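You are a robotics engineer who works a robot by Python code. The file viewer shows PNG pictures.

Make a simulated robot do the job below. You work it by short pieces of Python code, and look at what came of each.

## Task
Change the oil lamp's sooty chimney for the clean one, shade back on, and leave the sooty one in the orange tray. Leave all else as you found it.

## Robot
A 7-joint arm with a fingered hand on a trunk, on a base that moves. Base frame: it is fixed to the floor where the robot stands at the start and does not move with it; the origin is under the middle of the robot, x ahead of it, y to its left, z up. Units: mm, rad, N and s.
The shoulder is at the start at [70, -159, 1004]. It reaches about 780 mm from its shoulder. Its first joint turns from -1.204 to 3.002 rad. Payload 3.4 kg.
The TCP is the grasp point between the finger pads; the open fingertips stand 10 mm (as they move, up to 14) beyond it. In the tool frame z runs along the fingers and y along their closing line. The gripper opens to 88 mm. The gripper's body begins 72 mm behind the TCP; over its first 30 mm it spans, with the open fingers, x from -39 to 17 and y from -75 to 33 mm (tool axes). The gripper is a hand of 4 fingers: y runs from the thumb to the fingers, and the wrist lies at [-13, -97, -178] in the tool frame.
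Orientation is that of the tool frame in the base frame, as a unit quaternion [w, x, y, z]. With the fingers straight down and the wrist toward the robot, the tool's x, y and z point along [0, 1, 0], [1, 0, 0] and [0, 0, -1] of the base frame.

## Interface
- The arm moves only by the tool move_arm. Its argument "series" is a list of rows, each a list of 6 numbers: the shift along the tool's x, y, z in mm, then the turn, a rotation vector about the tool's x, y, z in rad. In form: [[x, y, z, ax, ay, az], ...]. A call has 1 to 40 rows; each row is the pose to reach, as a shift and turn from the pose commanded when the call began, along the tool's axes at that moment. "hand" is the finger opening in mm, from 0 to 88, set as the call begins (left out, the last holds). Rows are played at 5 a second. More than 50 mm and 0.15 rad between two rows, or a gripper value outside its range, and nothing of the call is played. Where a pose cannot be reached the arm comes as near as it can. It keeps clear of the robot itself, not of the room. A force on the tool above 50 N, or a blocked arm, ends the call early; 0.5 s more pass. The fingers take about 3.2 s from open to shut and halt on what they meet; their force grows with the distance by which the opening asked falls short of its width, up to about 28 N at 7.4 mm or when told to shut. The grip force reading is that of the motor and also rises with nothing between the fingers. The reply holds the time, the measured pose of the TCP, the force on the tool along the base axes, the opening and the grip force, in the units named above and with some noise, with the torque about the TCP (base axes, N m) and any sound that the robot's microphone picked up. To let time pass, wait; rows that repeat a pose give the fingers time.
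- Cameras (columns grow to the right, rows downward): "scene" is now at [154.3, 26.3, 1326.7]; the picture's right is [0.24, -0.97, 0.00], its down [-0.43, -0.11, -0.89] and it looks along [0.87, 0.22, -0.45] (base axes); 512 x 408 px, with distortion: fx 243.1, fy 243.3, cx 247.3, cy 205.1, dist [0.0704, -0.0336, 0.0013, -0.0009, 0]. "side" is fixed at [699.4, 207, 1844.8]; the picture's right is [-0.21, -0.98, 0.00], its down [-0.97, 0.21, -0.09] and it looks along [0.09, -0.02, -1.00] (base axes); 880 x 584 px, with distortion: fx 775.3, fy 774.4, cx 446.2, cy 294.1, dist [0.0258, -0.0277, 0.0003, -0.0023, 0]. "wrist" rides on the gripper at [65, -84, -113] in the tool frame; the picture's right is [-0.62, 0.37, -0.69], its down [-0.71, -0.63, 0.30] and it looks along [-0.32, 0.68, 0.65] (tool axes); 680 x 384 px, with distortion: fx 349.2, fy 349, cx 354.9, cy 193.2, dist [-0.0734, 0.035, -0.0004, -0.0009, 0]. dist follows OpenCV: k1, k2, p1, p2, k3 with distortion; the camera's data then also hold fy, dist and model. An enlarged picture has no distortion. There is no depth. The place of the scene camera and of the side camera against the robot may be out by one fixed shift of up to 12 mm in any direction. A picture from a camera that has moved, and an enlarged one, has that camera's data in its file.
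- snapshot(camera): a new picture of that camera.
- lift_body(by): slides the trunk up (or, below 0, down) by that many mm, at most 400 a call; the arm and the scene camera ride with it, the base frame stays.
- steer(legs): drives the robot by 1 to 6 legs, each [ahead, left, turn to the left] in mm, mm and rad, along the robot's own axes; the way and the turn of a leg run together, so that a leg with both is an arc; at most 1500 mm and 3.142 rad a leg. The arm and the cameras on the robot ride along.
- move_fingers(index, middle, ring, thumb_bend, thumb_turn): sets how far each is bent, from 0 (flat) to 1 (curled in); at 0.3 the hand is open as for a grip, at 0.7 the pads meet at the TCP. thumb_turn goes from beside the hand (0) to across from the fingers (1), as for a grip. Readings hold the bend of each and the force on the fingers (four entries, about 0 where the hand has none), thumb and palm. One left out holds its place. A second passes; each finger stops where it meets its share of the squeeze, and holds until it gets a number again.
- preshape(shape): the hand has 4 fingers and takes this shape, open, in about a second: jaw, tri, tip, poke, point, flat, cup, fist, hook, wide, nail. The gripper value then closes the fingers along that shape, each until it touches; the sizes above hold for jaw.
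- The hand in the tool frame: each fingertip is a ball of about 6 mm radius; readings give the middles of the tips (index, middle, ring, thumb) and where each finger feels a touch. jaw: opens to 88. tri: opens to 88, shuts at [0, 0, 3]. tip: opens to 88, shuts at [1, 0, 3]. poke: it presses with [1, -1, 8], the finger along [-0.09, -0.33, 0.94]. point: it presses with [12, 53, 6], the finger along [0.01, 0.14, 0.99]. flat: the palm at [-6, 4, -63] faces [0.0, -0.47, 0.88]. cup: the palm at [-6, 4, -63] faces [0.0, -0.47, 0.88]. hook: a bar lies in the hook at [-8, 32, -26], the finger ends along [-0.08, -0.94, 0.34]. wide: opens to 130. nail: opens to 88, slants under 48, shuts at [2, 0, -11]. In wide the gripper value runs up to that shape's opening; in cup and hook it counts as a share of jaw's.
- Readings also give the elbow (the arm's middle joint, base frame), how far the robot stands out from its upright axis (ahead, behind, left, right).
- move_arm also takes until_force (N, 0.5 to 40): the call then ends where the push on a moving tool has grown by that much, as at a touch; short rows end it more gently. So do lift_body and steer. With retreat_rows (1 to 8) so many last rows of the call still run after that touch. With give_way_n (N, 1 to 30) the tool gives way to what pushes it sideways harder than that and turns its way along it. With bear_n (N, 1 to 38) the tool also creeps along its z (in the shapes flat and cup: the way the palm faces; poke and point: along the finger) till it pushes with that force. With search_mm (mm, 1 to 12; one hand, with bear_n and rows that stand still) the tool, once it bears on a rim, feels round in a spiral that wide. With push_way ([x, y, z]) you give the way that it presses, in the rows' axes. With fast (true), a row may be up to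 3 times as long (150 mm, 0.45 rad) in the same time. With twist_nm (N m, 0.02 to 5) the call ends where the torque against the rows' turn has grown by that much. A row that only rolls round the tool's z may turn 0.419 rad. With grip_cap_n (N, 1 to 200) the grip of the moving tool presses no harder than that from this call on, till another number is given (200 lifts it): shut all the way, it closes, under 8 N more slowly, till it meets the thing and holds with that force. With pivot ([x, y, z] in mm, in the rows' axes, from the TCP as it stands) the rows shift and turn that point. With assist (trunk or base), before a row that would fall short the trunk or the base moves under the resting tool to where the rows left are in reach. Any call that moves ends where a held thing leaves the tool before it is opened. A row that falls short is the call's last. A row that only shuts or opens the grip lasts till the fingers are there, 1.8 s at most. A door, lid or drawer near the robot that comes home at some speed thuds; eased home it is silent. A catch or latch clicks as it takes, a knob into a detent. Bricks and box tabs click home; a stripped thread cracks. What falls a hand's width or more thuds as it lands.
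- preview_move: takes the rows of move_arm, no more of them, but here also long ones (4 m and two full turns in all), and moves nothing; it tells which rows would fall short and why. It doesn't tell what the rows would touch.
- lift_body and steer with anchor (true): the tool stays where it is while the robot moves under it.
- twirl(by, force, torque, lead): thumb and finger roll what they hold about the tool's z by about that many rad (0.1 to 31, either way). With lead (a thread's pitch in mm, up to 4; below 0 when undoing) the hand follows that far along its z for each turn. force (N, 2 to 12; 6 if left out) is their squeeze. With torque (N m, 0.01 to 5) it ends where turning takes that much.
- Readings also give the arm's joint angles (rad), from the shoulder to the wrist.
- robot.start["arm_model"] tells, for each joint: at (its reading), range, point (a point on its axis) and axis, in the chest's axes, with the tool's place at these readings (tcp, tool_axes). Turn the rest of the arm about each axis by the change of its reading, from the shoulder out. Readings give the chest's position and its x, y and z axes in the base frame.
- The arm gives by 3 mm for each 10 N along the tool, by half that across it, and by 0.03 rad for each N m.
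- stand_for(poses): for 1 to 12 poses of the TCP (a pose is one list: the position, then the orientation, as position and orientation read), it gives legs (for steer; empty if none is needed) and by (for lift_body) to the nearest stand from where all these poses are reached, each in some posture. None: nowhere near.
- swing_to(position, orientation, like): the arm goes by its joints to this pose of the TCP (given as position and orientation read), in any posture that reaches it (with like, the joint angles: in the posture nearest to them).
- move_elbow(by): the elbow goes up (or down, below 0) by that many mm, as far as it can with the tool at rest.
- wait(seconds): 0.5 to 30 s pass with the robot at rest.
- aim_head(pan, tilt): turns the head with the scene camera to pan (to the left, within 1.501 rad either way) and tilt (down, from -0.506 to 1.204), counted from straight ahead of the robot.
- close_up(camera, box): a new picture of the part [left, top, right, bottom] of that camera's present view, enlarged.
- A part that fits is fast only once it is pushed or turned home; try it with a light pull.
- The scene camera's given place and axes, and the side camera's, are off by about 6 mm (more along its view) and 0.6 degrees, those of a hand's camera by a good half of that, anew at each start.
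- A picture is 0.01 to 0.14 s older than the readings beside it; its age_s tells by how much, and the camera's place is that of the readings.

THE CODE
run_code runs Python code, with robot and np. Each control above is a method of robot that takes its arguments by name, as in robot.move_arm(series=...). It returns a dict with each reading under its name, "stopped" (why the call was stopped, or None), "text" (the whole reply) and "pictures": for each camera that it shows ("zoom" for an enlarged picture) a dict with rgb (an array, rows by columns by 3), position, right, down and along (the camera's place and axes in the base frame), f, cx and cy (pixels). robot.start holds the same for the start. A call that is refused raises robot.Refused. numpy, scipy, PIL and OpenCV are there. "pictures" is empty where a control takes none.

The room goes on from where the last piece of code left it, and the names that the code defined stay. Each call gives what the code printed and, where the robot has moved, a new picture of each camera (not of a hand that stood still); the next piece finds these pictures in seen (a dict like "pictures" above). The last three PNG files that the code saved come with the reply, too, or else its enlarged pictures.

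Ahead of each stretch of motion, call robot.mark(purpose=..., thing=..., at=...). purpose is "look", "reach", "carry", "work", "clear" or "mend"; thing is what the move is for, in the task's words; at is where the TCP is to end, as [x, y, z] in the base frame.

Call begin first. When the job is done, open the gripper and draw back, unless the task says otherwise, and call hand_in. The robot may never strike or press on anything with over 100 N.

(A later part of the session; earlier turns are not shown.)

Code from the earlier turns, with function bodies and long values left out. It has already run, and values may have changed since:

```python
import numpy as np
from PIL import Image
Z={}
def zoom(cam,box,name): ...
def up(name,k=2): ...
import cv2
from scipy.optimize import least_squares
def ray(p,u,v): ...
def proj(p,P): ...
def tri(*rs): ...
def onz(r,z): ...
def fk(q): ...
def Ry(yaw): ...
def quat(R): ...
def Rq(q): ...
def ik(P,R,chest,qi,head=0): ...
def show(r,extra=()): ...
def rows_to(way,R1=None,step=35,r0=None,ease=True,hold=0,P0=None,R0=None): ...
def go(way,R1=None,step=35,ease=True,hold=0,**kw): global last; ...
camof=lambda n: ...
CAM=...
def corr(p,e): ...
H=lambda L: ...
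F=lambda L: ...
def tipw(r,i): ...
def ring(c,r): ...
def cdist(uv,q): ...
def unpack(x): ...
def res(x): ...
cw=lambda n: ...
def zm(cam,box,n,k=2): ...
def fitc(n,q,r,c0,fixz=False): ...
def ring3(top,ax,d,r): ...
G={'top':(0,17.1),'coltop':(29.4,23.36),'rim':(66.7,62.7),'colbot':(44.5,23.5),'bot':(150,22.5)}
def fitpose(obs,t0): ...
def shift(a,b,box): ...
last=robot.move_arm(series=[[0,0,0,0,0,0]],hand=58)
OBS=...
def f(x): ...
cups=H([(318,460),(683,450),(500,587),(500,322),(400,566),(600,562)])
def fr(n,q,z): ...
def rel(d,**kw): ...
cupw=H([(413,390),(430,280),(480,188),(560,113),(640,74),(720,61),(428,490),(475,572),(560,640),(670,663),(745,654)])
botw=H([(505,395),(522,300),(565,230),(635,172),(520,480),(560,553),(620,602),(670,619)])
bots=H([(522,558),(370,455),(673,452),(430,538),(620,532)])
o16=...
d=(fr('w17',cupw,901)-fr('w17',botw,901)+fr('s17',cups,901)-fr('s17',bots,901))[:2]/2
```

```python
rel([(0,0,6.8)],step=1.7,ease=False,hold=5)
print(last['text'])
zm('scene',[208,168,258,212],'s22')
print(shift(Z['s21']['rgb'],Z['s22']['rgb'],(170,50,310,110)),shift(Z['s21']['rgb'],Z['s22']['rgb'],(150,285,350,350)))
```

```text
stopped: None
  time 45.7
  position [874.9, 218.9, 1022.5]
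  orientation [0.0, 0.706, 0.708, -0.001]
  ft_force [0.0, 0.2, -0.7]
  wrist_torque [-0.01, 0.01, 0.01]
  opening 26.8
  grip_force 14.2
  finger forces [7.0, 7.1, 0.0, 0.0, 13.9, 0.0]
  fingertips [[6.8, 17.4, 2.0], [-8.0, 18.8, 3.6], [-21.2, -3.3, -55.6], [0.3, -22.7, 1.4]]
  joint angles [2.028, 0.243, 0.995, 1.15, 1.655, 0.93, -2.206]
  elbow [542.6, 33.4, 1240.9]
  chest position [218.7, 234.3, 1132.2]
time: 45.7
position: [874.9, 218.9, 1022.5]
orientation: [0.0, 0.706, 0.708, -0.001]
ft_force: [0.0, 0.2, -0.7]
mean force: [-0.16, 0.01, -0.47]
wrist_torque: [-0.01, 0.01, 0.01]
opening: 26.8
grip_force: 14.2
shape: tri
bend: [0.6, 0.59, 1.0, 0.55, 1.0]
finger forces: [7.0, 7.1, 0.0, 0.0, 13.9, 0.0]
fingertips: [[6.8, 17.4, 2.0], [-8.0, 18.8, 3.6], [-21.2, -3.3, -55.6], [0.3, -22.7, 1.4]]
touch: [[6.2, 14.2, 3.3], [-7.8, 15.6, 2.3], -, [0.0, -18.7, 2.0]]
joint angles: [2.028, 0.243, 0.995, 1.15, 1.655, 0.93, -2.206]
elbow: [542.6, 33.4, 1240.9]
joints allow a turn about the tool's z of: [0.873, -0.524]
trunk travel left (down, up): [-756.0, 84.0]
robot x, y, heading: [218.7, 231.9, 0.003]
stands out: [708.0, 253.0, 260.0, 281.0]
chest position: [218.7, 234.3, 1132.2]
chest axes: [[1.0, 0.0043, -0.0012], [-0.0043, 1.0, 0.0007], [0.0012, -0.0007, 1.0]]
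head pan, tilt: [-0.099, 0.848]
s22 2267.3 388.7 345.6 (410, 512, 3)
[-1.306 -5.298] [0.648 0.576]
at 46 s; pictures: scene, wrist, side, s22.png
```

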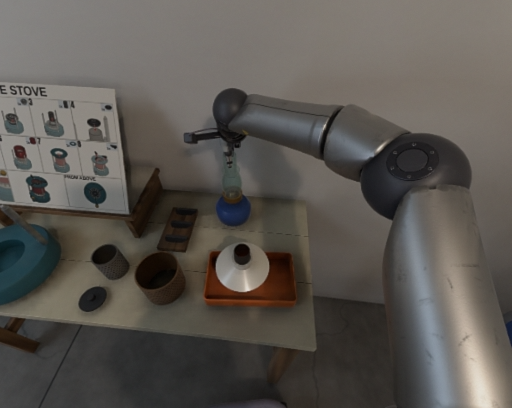

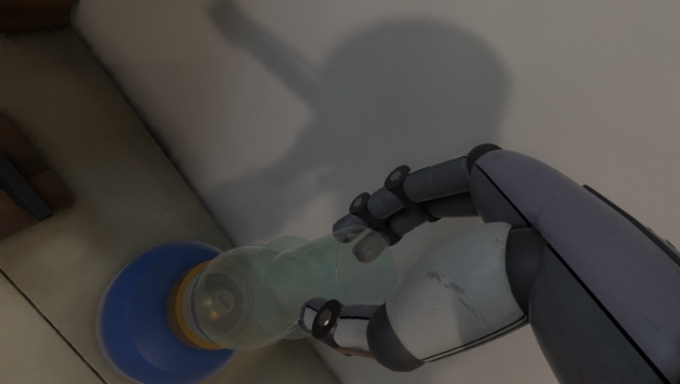

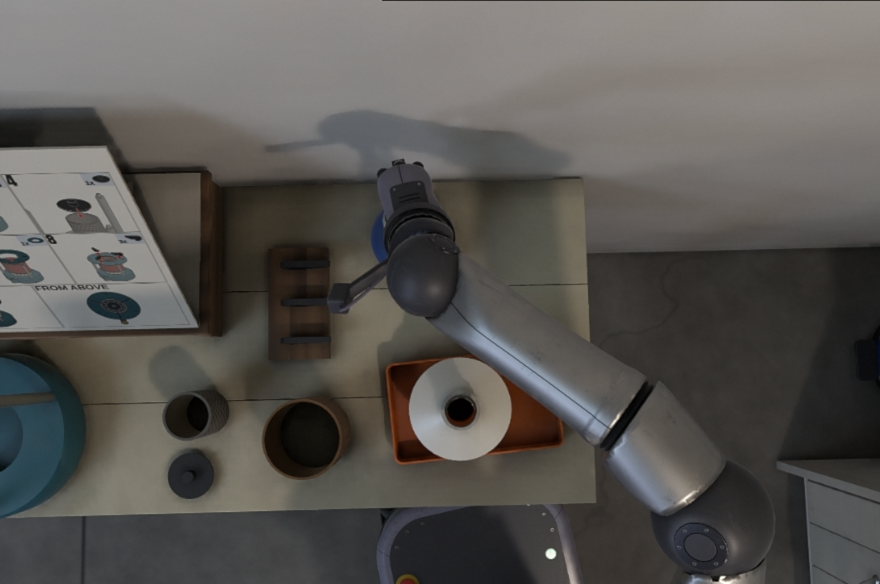

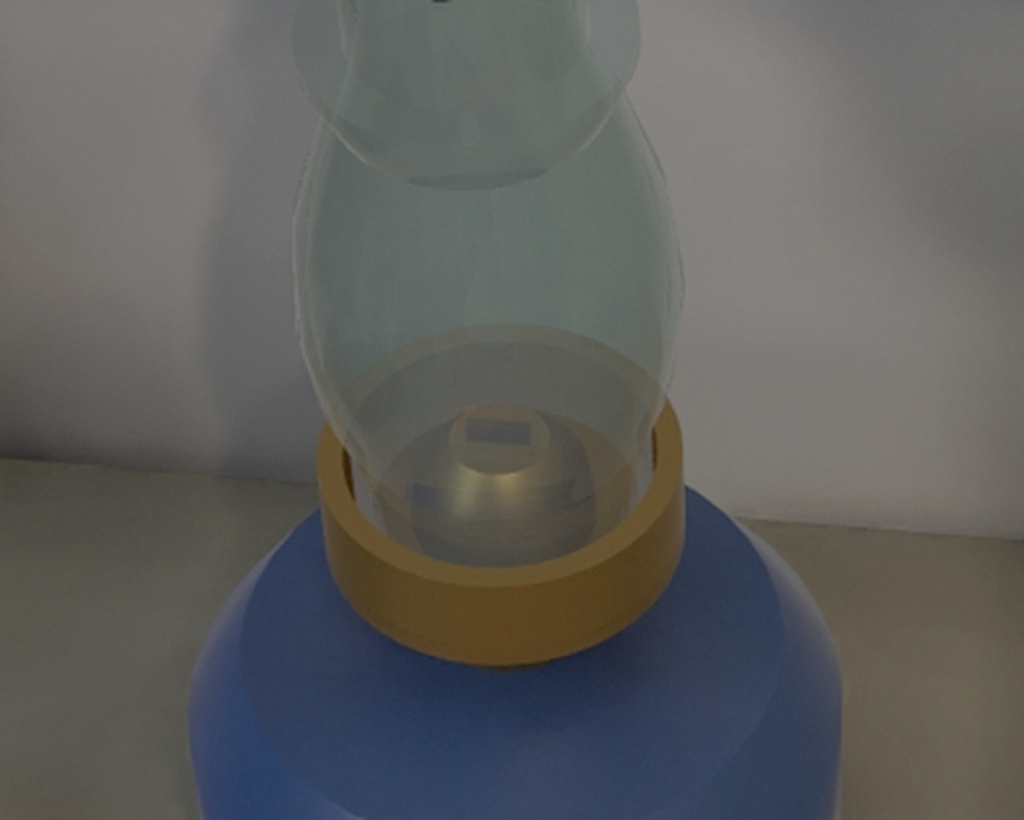

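```python
zoom('wrist',[130,150,460,384],'w22');CAM['w22']='wrist'
def crop(n,box,k,lo=None):
    a=Z[n]['rgb'][box[1]:box[3],box[0]:box[2]].astype(float)
    a=cv2.resize(a,None,fx=k,fy=k,interpolation=cv2.INTER_CUBIC); l,h=np.percentile(a,[3,99.7])
    return np.clip((a-l)/(h-l)*255,0,255).astype(np.uint8)
for n in ('w19','w21','w22'):
    Image.fromarray(crop(n,(130,165,310,335),5)).save(n+'c.png')
```

```text
w22 555.0 439.1 70.2 (385, 680, 3)
at 46 s; pictures: w19c.png, w21c.png, w22c.png
```

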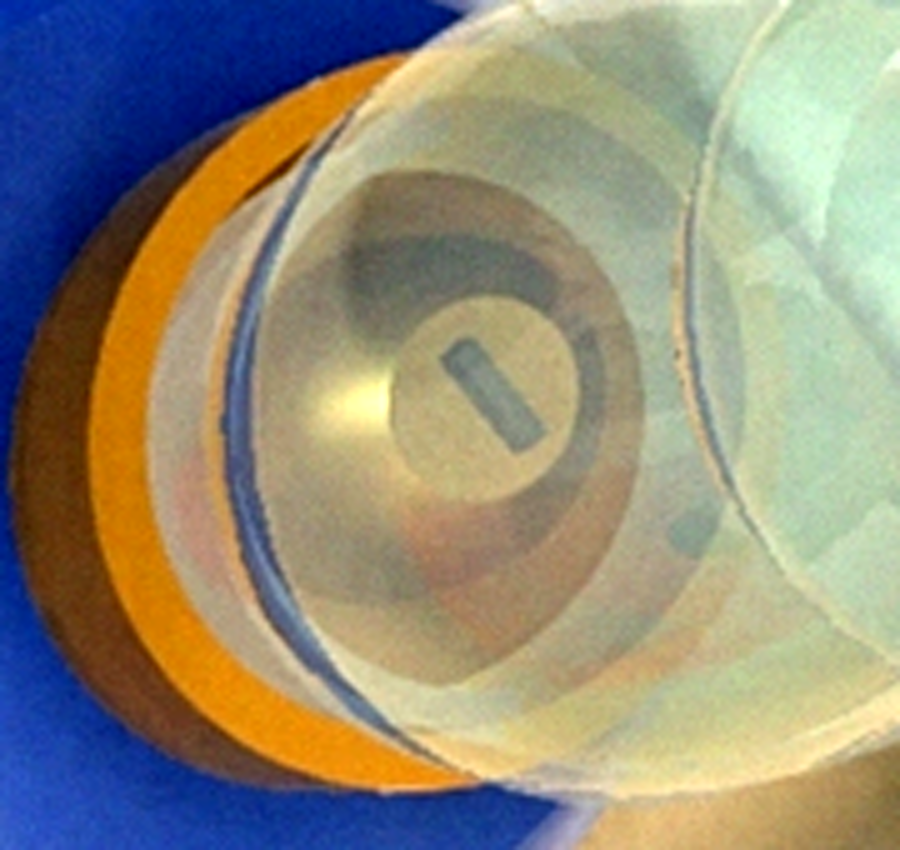

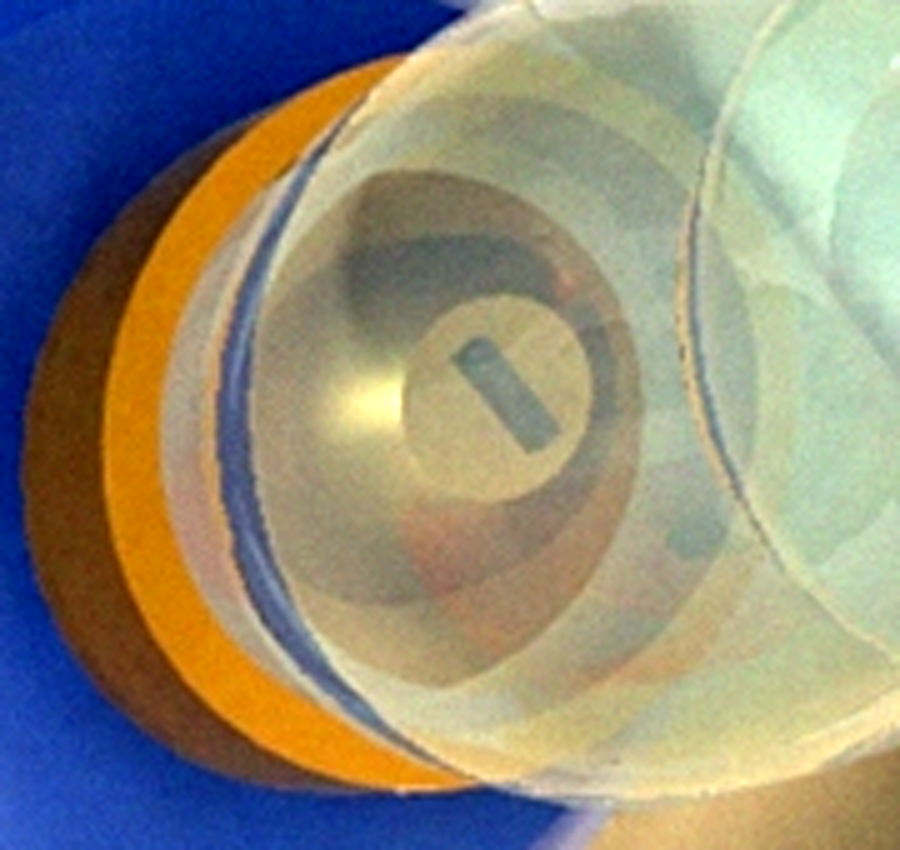

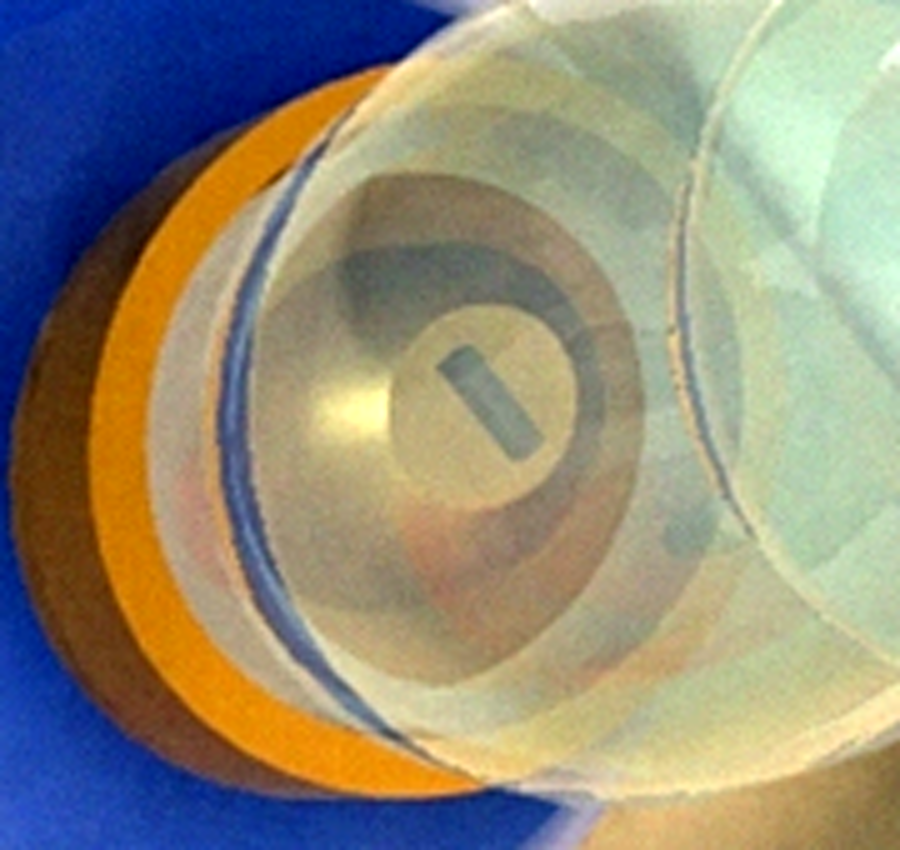

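```python
def fz(n,q,c,r):
    t=least_squares(lambda z:cdist(proj(cw(n),ring([c[0],c[1],z[0]],r)),q),[887.]);return t.x.round(2),t.fun.round(1)
c11=fitc('w11',H([(657,0),(700,90),(780,182),(880,250),(990,280),(1060,262),(1100,175),(1075,85),(1020,2)]),29.1,[870,217,901]);print(c11)
print('floor w11',fz('w11',H([(990,135),(1018,195),(1022,238)]),c11[0],24.85))
c8=fitc('w8',OBS[-5][2],29.1,[870,217,901]);print(c8)
print('floor w8',fz('w8',H([(562,225),(622,256),(765,482),(768,550)]),c8[0],24.85))
ims=[crop(n,(150,150,350,300),3) for n in ('s18','s20','s21','s22')]
Image.fromarray(np.vstack([np.hstack(ims[:2]),np.hstack(ims[2:])])).save('cmp.png')
```

```text
(array([869.8, 217.7, 901.5]), np.float64(0.43))
floor w11 (array([887.06]), array([-1.3,  0.7,  1.2]))
(array([869.6, 217.1, 901.1]), np.float64(0.87))
floor w8 (array([887.51]), array([-0.8, -0.7,  0.9,  0.5]))
at 46 s; pictures: cmp.png
```

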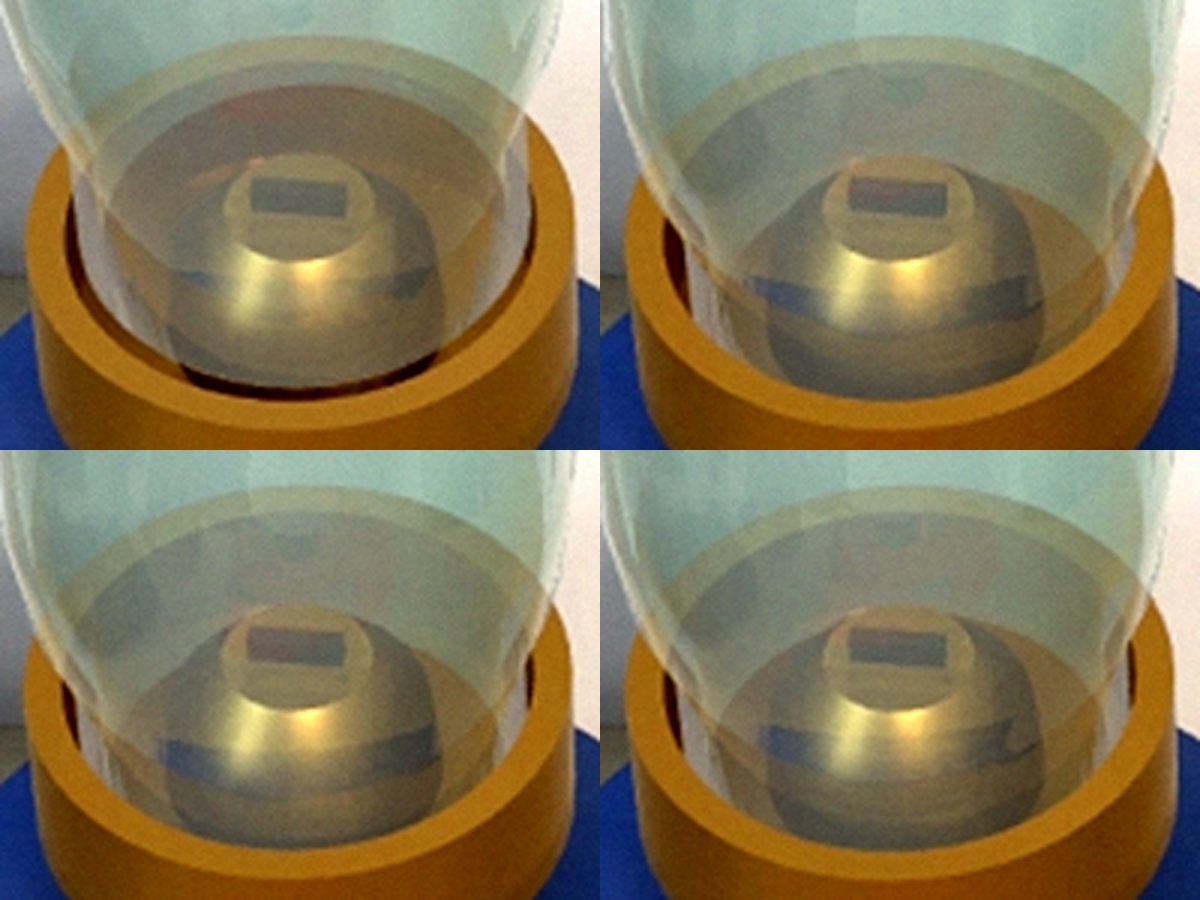

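```python
robot.mark(purpose='work',thing='clean chimney',at=[874,219,1019])
rel([(0,0,26)],step=7,grip_cap_n=20)
rel([(0,0,-12)],step=5,hold=1)
zm('wrist',[140,250,270,360],'w23');zm('scene',[208,168,258,212],'s23')
```

```text
stopped: None
  time 47.4
  position [874.7, 218.7, 1047.2]
  orientation [0.0, 0.706, 0.708, -0.001]
  ft_force [0.3, -0.3, 0.4]
  wrist_torque [0.01, 0.01, 0.0]
  opening 24.5
  grip_force 20.1
  finger forces [9.2, 9.7, 0.0, 0.0, 18.1, 0.0]
  fingertips [[6.8, 17.4, 2.0], [-7.1, 17.9, 3.6], [-21.2, -3.3, -55.6], [0.7, -21.7, 3.0]]
  joint angles [2.059, 0.241, 1.023, 1.127, 1.686, 0.977, -2.246]
  elbow [540.6, 32.8, 1250.1]
  chest position [218.7, 234.3, 1132.2]
stopped: None
  time 48.5
  position [874.2, 218.5, 1035.7]
  orientation [0.0, 0.706, 0.708, -0.001]
  ft_force [0.1, 0.1, -0.9]
  wrist_torque [0.01, 0.02, -0.01]
  opening 24.5
  grip_force 19.8
  finger forces [9.2, 9.8, 0.0, 0.1, 18.1, 0.0]
  fingertips [[6.8, 17.4, 2.0], [-7.1, 17.9, 3.6], [-21.2, -3.3, -55.6], [0.7, -21.7, 3.0]]
  joint angles [2.044, 0.244, 1.011, 1.138, 1.67, 0.956, -2.231]
  elbow [539.9, 34.3, 1247.5]
  chest position [218.7, 234.2, 1132.2]
w23 1164.7 852.1 -190.6 (385, 680, 3)
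s23 2267.3 388.7 345.6 (410, 512, 3)
at 49 s; pictures: scene, wrist, side, w23.png, s23.png
```

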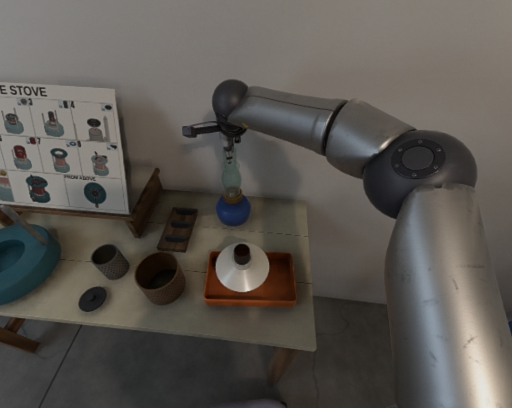

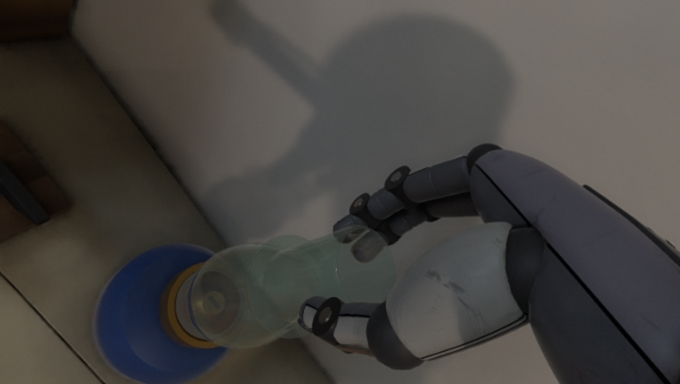

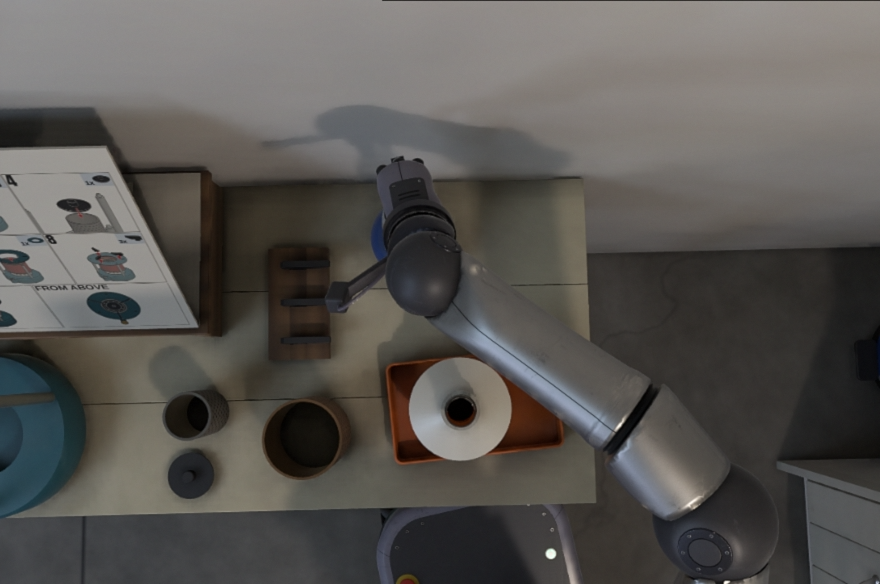

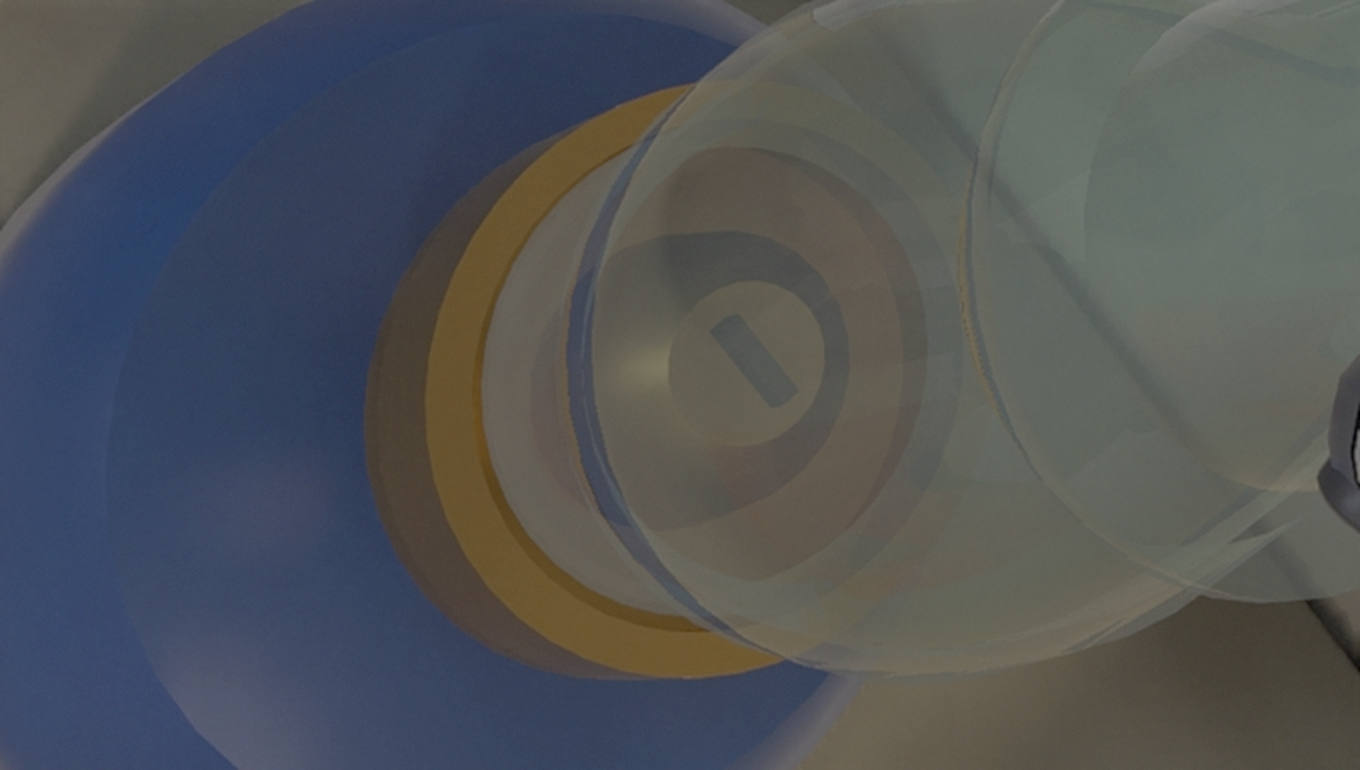

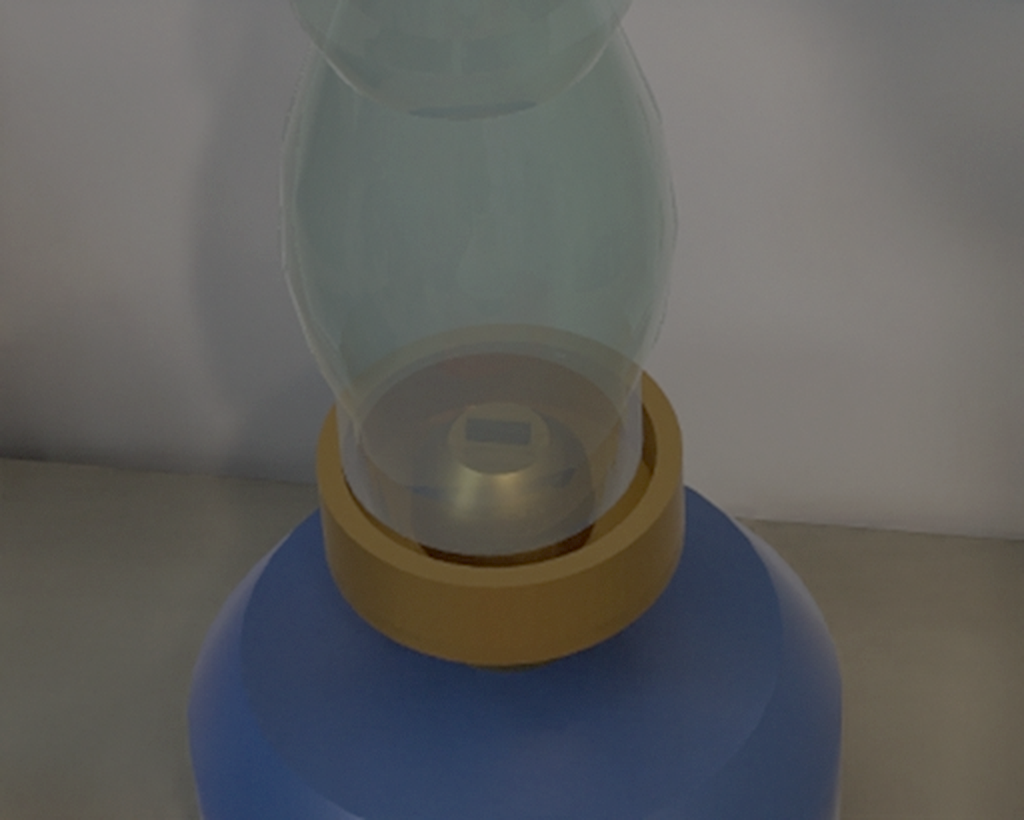

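```python
rel([(0.1,-1.1,-0.6),(0.1,-1.1,-4),(-0.8,-1.0,-21)],step=1.6,ease=False,until_force=4.5)
print(last['text'] if not last['stopped'] else '')
if last['position'][2]<1023:
    rel([(0,0,-9)],step=1.3,ease=False,hold=3,until_force=14)
    print(last['text'])
zm('wrist',[140,250,270,360],'w24');zm('scene',[208,168,258,212],'s24')
```

```text
stopped: stopped in row 14: the force on the tool changed by as much as was asked; the commanded pose now lies on the row's line, as far along as the tool got
  time 51.9
  position [873.3, 219.1, 1021.0]
  orientation [0.0, 0.706, 0.708, -0.001]
  ft_force [-0.1, 0.2, 1.2]
  wrist_torque [0.0, -0.04, 0.01]
  opening 22.9
  grip_force 19.3
  finger forces [9.0, 10.2, 0.0, 0.0, 18.7, 0.0]
  fingertips [[6.8, 17.4, 2.0], [-7.1, 18.0, 3.8], [-21.2, -3.3, -55.6], [-0.6, -21.8, 2.0]]
  joint angles [2.028, 0.248, 0.995, 1.162, 1.646, 0.929, -2.197]
  elbow [543.0, 33.3, 1242.9]
  chest position [218.6, 234.3, 1132.2]
time: 51.9
position: [873.3, 219.1, 1021.0]
orientation: [0.0, 0.706, 0.708, -0.001]
ft_force: [-0.1, 0.2, 1.2]
wrist_torque: [0.0, -0.04, 0.01]
opening: 22.9
grip_force: 19.3
shape: tri
bend: [0.59, 0.59, 1.0, 0.55, 1.0]
finger forces: [9.0, 10.2, 0.0, 0.0, 18.7, 0.0]
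fingertips: [[6.8, 17.4, 2.0], [-7.1, 18.0, 3.8], [-21.2, -3.3, -55.6], [-0.6, -21.8, 2.0]]
touch: [[6.1, 13.7, 3.1], [-8.1, 15.0, 4.7], -, [-1.0, -18.8, 1.9]]
joint angles: [2.028, 0.248, 0.995, 1.162, 1.646, 0.929, -2.197]
elbow: [543.0, 33.3, 1242.9]
joints allow a turn about the tool's z of: [1.047, -0.524]
trunk travel left (down, up): [-756.0, 84.0]
robot x, y, heading: [218.7, 231.9, 0.003]
stands out: [706.0, 253.0, 260.0, 283.0]
chest position: [218.6, 234.3, 1132.2]
chest axes: [[1.0, 0.0043, -0.001], [-0.0043, 1.0, 0.0008], [0.001, -0.0008, 1.0]]
head pan, tilt: [-0.099, 0.848]
stopped in row 14: the force on the tool changed by as much as was asked; the commanded pose now lies on the row's line, as far along as the tool got

stopped: None
  time 54.0
  position [872.9, 219.6, 1019.8]
  orientation [0.002, 0.706, 0.709, 0.003]
  ft_force [1.8, 1.5, 12.7]
  wrist_torque [0.03, -0.02, -0.01]
  opening 24.3
  grip_force 19.8
  finger forces [9.9, 11.4, 0.0, 0.1, 19.8, 0.0]
  fingertips [[6.8, 17.4, 2.0], [-8.1, 17.9, 3.1], [-21.2, -3.3, -55.6], [-0.6, -21.8, 2.0]]
  joint angles [2.025, 0.25, 0.991, 1.166, 1.635, 0.918, -2.189]
  elbow [541.8, 33.4, 1238.3]
  chest position [215.8, 235.4, 1132.4]
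time: 54.0
position: [872.9, 219.6, 1019.8]
orientation: [0.002, 0.706, 0.709, 0.003]
ft_force: [1.8, 1.5, 12.7]
mean force: [1.59, 0.36, 11.63]
wrist_torque: [0.03, -0.02, -0.01]
opening: 24.3
grip_force: 19.8
shape: tri
bend: [0.59, 0.59, 1.0, 0.55, 1.0]
finger forces: [9.9, 11.4, 0.0, 0.1, 19.8, 0.0]
fingertips: [[6.8, 17.4, 2.0], [-8.1, 17.9, 3.1], [-21.2, -3.3, -55.6], [-0.6, -21.8, 2.0]]
touch: [[5.9, 13.9, 2.9], [-8.0, 14.4, 3.4], -, [0.1, -19.4, 1.7]]
joint angles: [2.025, 0.25, 0.991, 1.166, 1.635, 0.918, -2.189]
elbow: [541.8, 33.4, 1238.3]
joints allow a turn about the tool's z of: [1.047, -0.524]
trunk travel left (down, up): [-756.0, 84.0]
robot x, y, heading: [218.7, 231.9, 0.003]
stands out: [706.0, 253.0, 260.0, 283.0]
chest position: [215.8, 235.4, 1132.4]
chest axes: [[1.0, 0.0043, 0.0006], [-0.0043, 1.0, 0.0005], [-0.0006, -0.0005, 1.0]]
head pan, tilt: [-0.099, 0.848]
w24 1164.7 852.1 -190.6 (385, 680, 3)
s24 2267.3 388.7 345.6 (410, 512, 3)
at 54 s; pictures: scene, wrist, side, w24.png, s24.png
```

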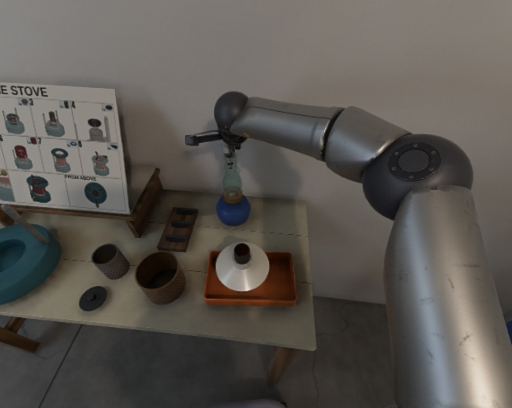

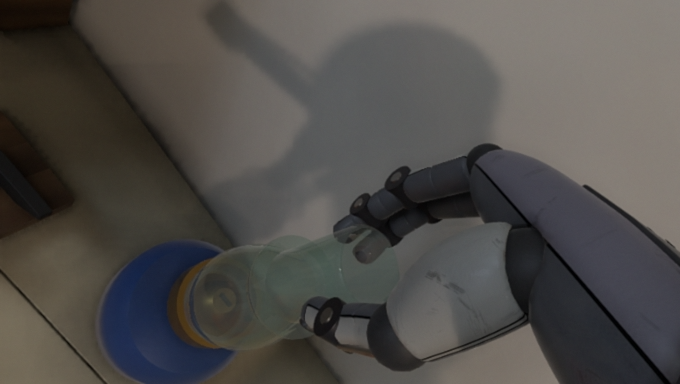

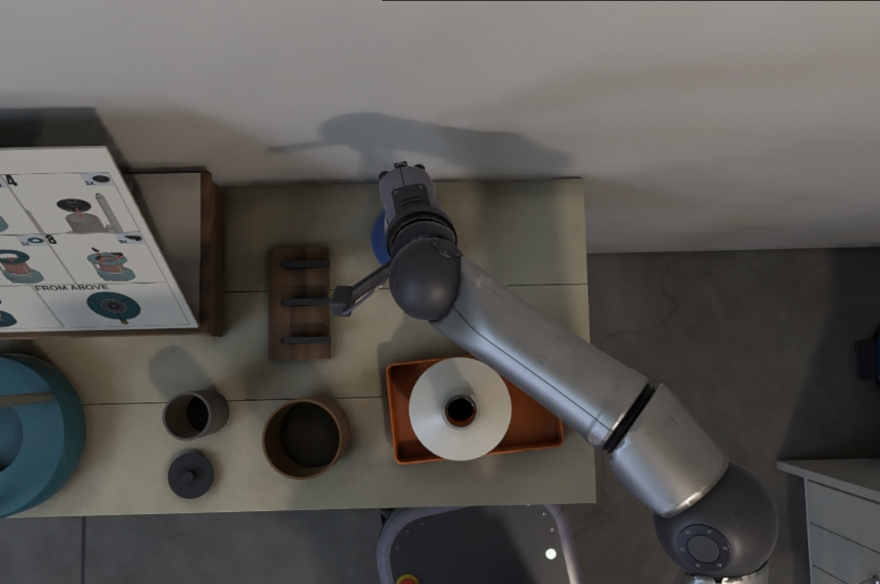

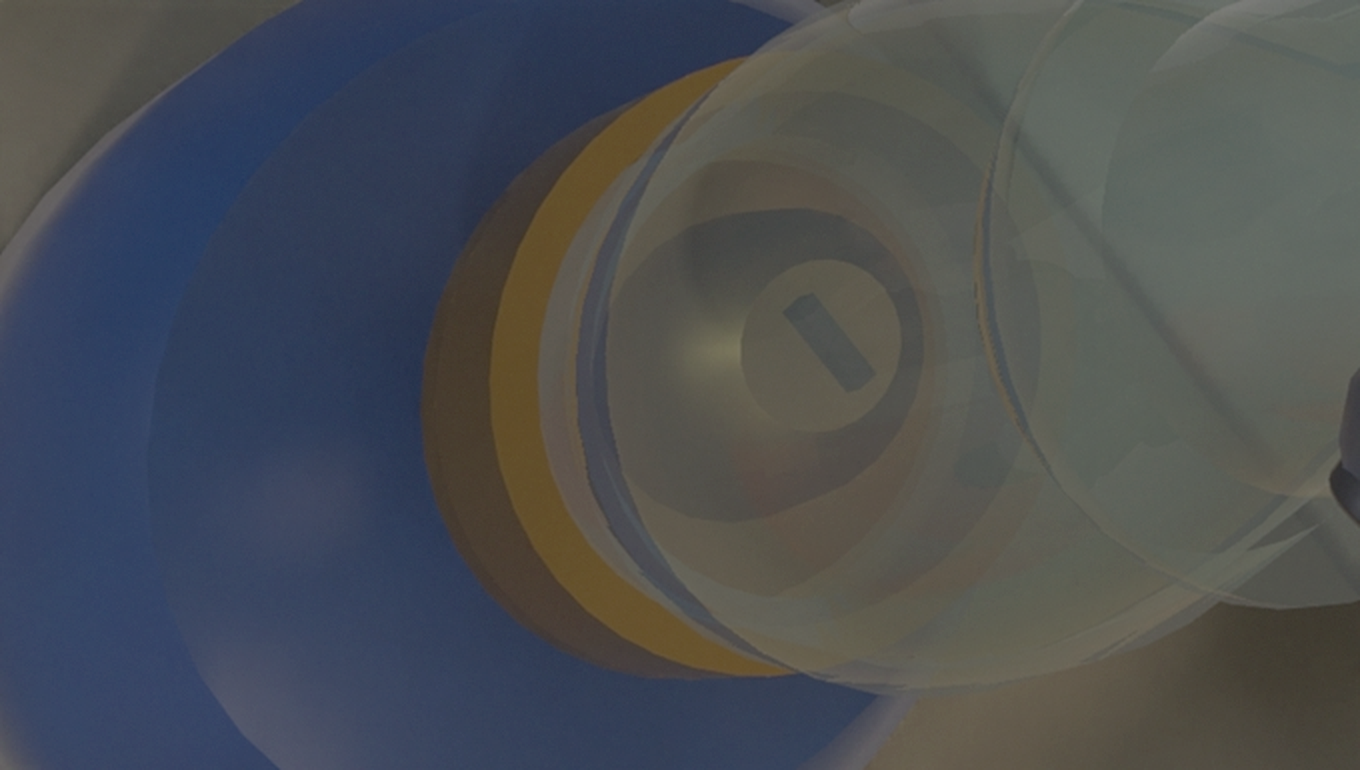

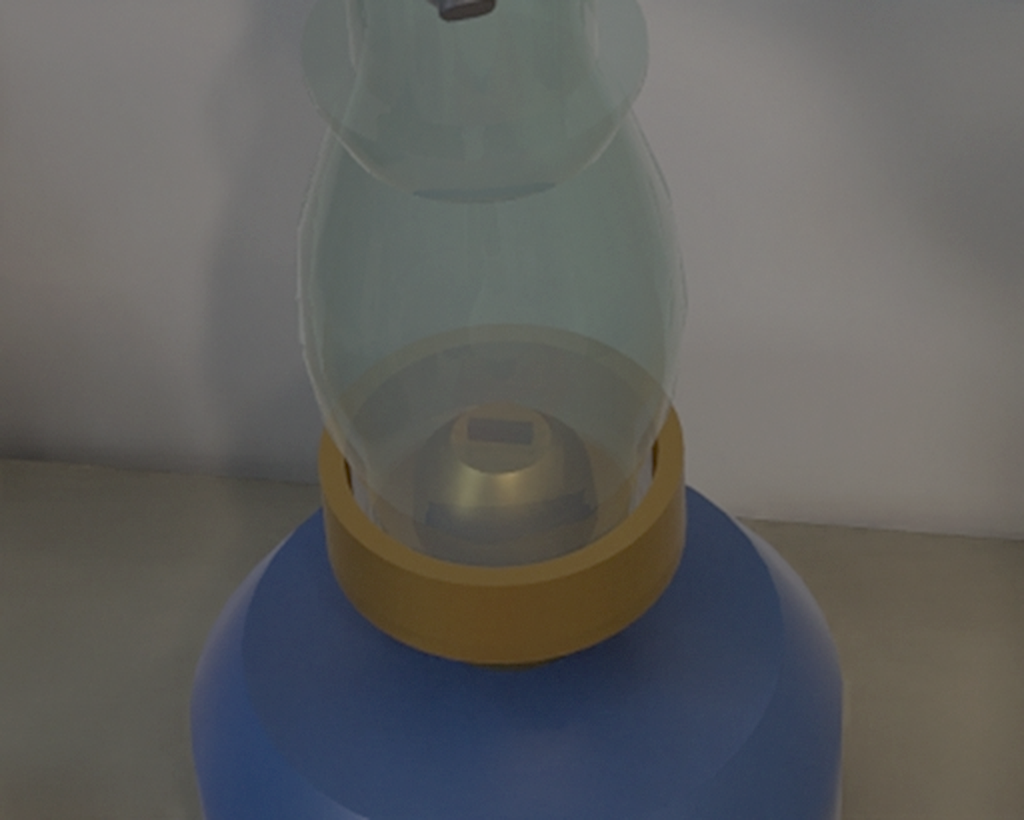

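```python
def sh(a,b): return shift(Z[a]['rgb'],Z[b]['rgb'],(170,50,310,110))-shift(Z[a]['rgb'],Z[b]['rgb'],(150,285,350,350))
rel([(0,0,10.6)],step=2.2,hold=4);print(last['mean force'])
zoom('scene',[208,168,258,212],'s25');print(sh('s24','s25'))
zm('wrist',[140,250,270,360],'w25')
```

```text
stopped: None
  time 56.3
  position [874.5, 218.0, 1022.5]
  orientation [0.001, 0.706, 0.708, 0.001]
  ft_force [0.0, -0.1, 0.1]
  wrist_torque [-0.01, -0.03, 0.03]
  opening 24.0
  grip_force 19.8
  finger forces [8.9, 9.4, 0.1, 0.0, 18.8, 0.0]
  fingertips [[7.5, 17.2, 3.3], [-8.1, 17.9, 3.1], [-21.2, -3.3, -55.6], [-0.6, -21.8, 2.0]]
  joint angles [2.026, 0.248, 0.997, 1.157, 1.648, 0.932, -2.203]
  elbow [544.0, 31.0, 1238.9]
  chest position [217.9, 233.7, 1133.8]
[0.02, 0.27, -0.43]
s25 2267.3 388.7 345.6 (410, 512, 3)
[-1.99  -3.308]
w25 1164.7 852.1 -190.6 (385, 680, 3)
at 56 s; pictures: scene, wrist, side, s25.png, w25.png
```

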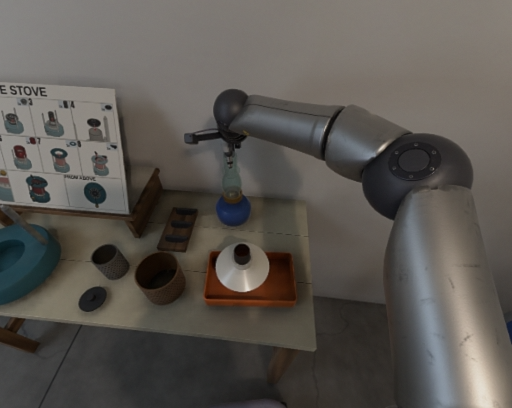

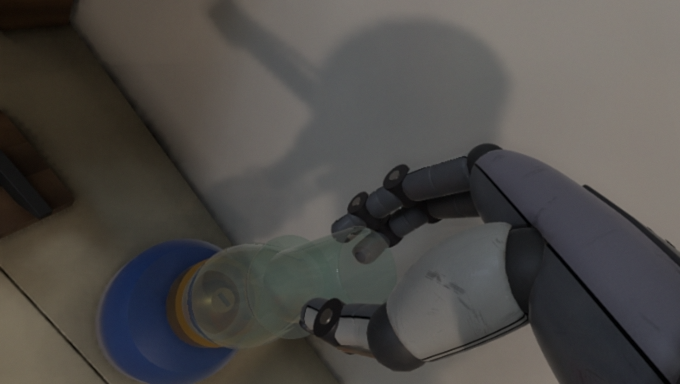

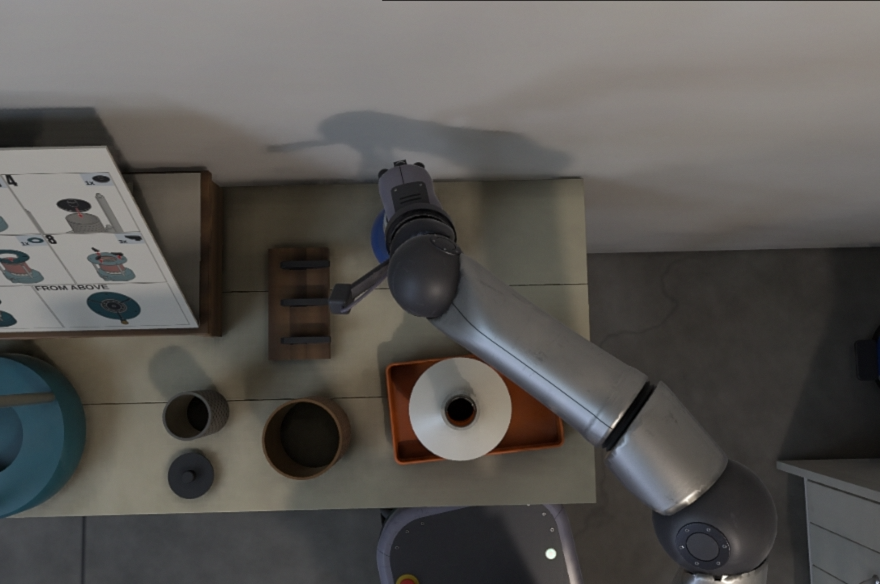

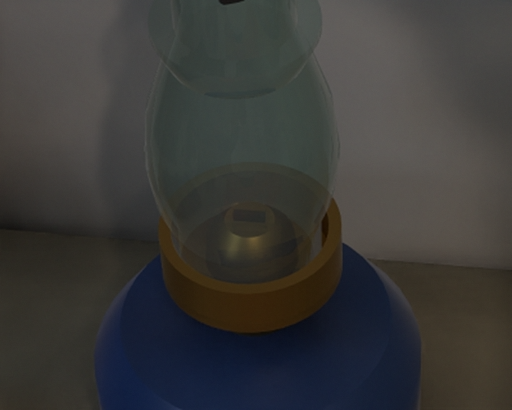

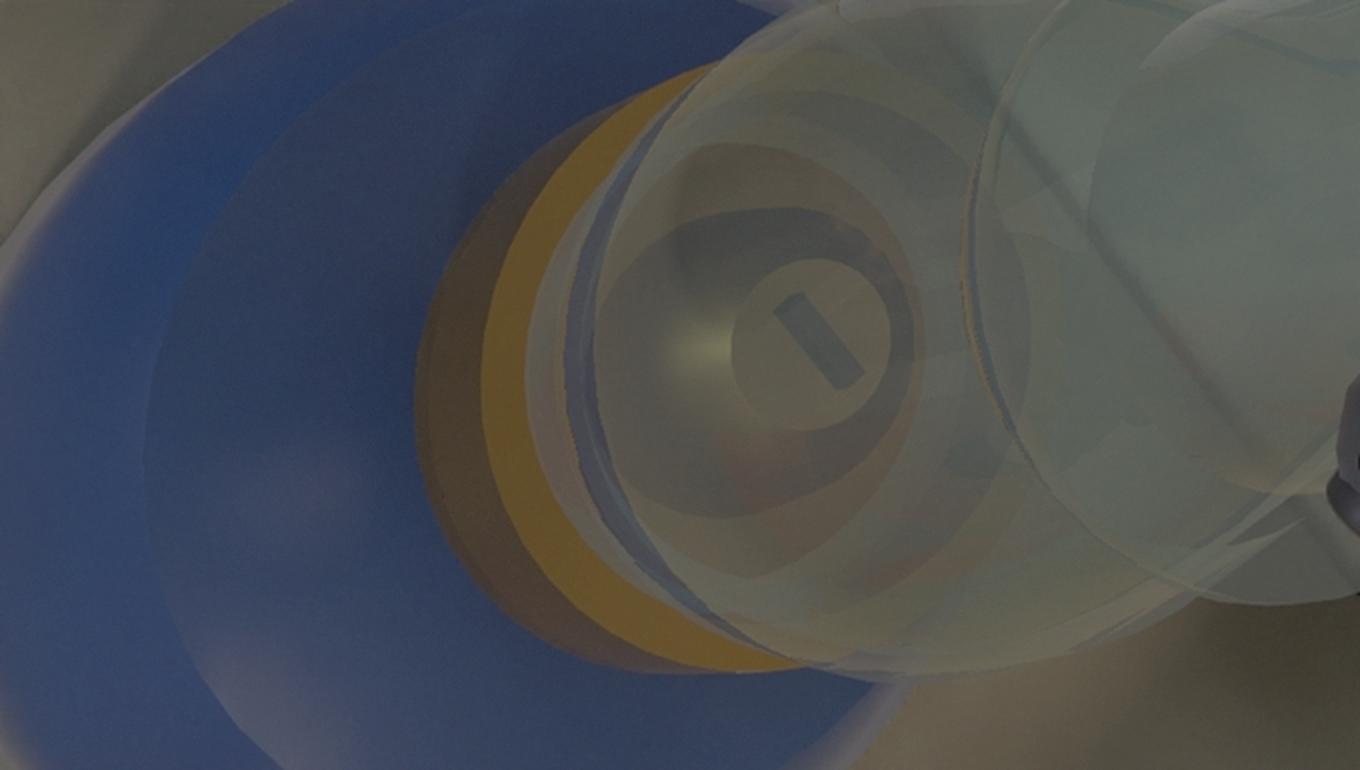

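```python
from scipy.ndimage import map_coordinates,gaussian_filter
def score(n,c,r,ang,ch):
    p=cw(n);im=gaussian_filter(Z[n]['rgb'].astype(float)@ch,0.8)
    def f(c,r):
        a=np.radians(np.arange(*ang,2.));o=[]
        for dr in (0.35,-0.35):
            uv=proj(p,np.c_[c[0]+(r+dr)*np.cos(a),c[1]+(r+dr)*np.sin(a),np.full_like(a,c[2])]);o.append(map_coordinates(im,[uv[:,1],uv[:,0]],order=1))
        return np.mean(np.clip(o[0]-o[1],-6,6))
    return f
def best(n,c,rs,ang,ch,w=2.4):
    f=score(n,c,0,ang,np.array(ch,float));g=np.arange(-w,w+.01,.15)
    return max((round(f((c[0]+dx,c[1]+dy,c[2]),r),3),round(c[0]+dx,2),round(c[1]+dy,2),r) for dx in g for dy in g for r in rs)
print(best('w24',(869.5,217.5,887),np.arange(20.2,22,.2),(-130,110),(0,.5,.5)))
for n in ('w19','w21','w24','w25'):
    a=best(n,(870,217.5,901),[24.85],(0,360),(1,0,-1));b=best(n,(870,217.5,887),[21.0],(-130,110),(0,.5,.5))
    print(n,np.array(a),np.array(b),np.array(b[1:3])-a[1:3])
```

```text
(np.float64(2.24), np.float64(868.45), np.float64(216.3), np.float64(21.599999999999994))
w19 [  3.43 870.6  216.75  24.85] [  3.116 871.35  215.1    21.   ] [ 0.75 -1.65]
w21 [  3.155 871.35  218.55   24.85 ] [  2.837 871.35  217.5    21.   ] [ 0.   -1.05]
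w24 [  3.474 870.15  216.     24.85 ] [  1.974 870.3   215.1    21.   ] [ 0.15 -0.9 ]
w25 [  3.555 869.25  217.5    24.85 ] [  2.958 869.25  218.25   21.   ] [0.   0.75]
at 56 s; pictures: none, as the robot has not moved
```

```python
print(np.array(best('w18',(870,217,902),np.arange(20.2,22.4,.2),(-180,180),(0,.5,.5))))
for rr in (21.4,21.7):
  for n in ('w19','w21','w24','w25'):
    a=best(n,(870,217.5,901),[24.85],(0,360),(1,0,-1));b=best(n,(a[1],a[2],887),[rr],(-130,110),(0,.5,.5))
    print(rr,n,np.array(b),np.array(b[1:3])-a[1:3])
ims=[crop(n,(150,150,350,300),3) for n in ('s20','s21','s24','s25')]
Image.fromarray(np.vstack([np.hstack(ims[:2]),np.hstack(ims[2:])])).save('cmp.png')
Image.fromarray(crop('w24',(200,10,560,350),3)).save('w24c.png')
```

```text
[  3.152 868.65  214.6    21.6  ]
21.4 w19 [  3.233 870.9   215.25   21.4  ] [ 0.3 -1.5]
21.4 w21 [  2.708 871.05  217.8    21.4  ] [-0.3  -0.75]
21.4 w24 [  2.241 868.65  216.     21.4  ] [-1.5  0. ]
21.4 w25 [  3.89 868.8  218.7   21.4 ] [-0.45  1.2 ]
21.7 w19 [  2.822 870.6   215.55   21.7  ] [ 0.  -1.2]
21.7 w21 [  2.412 870.6   218.25   21.7  ] [-0.75 -0.3 ]
21.7 w24 [  2.212 868.35  216.3    21.7  ] [-1.8  0.3]
21.7 w25 [  3.962 868.5   218.85   21.7  ] [-0.75  1.35]
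at 56 s; pictures: cmp.png, w24c.png
```

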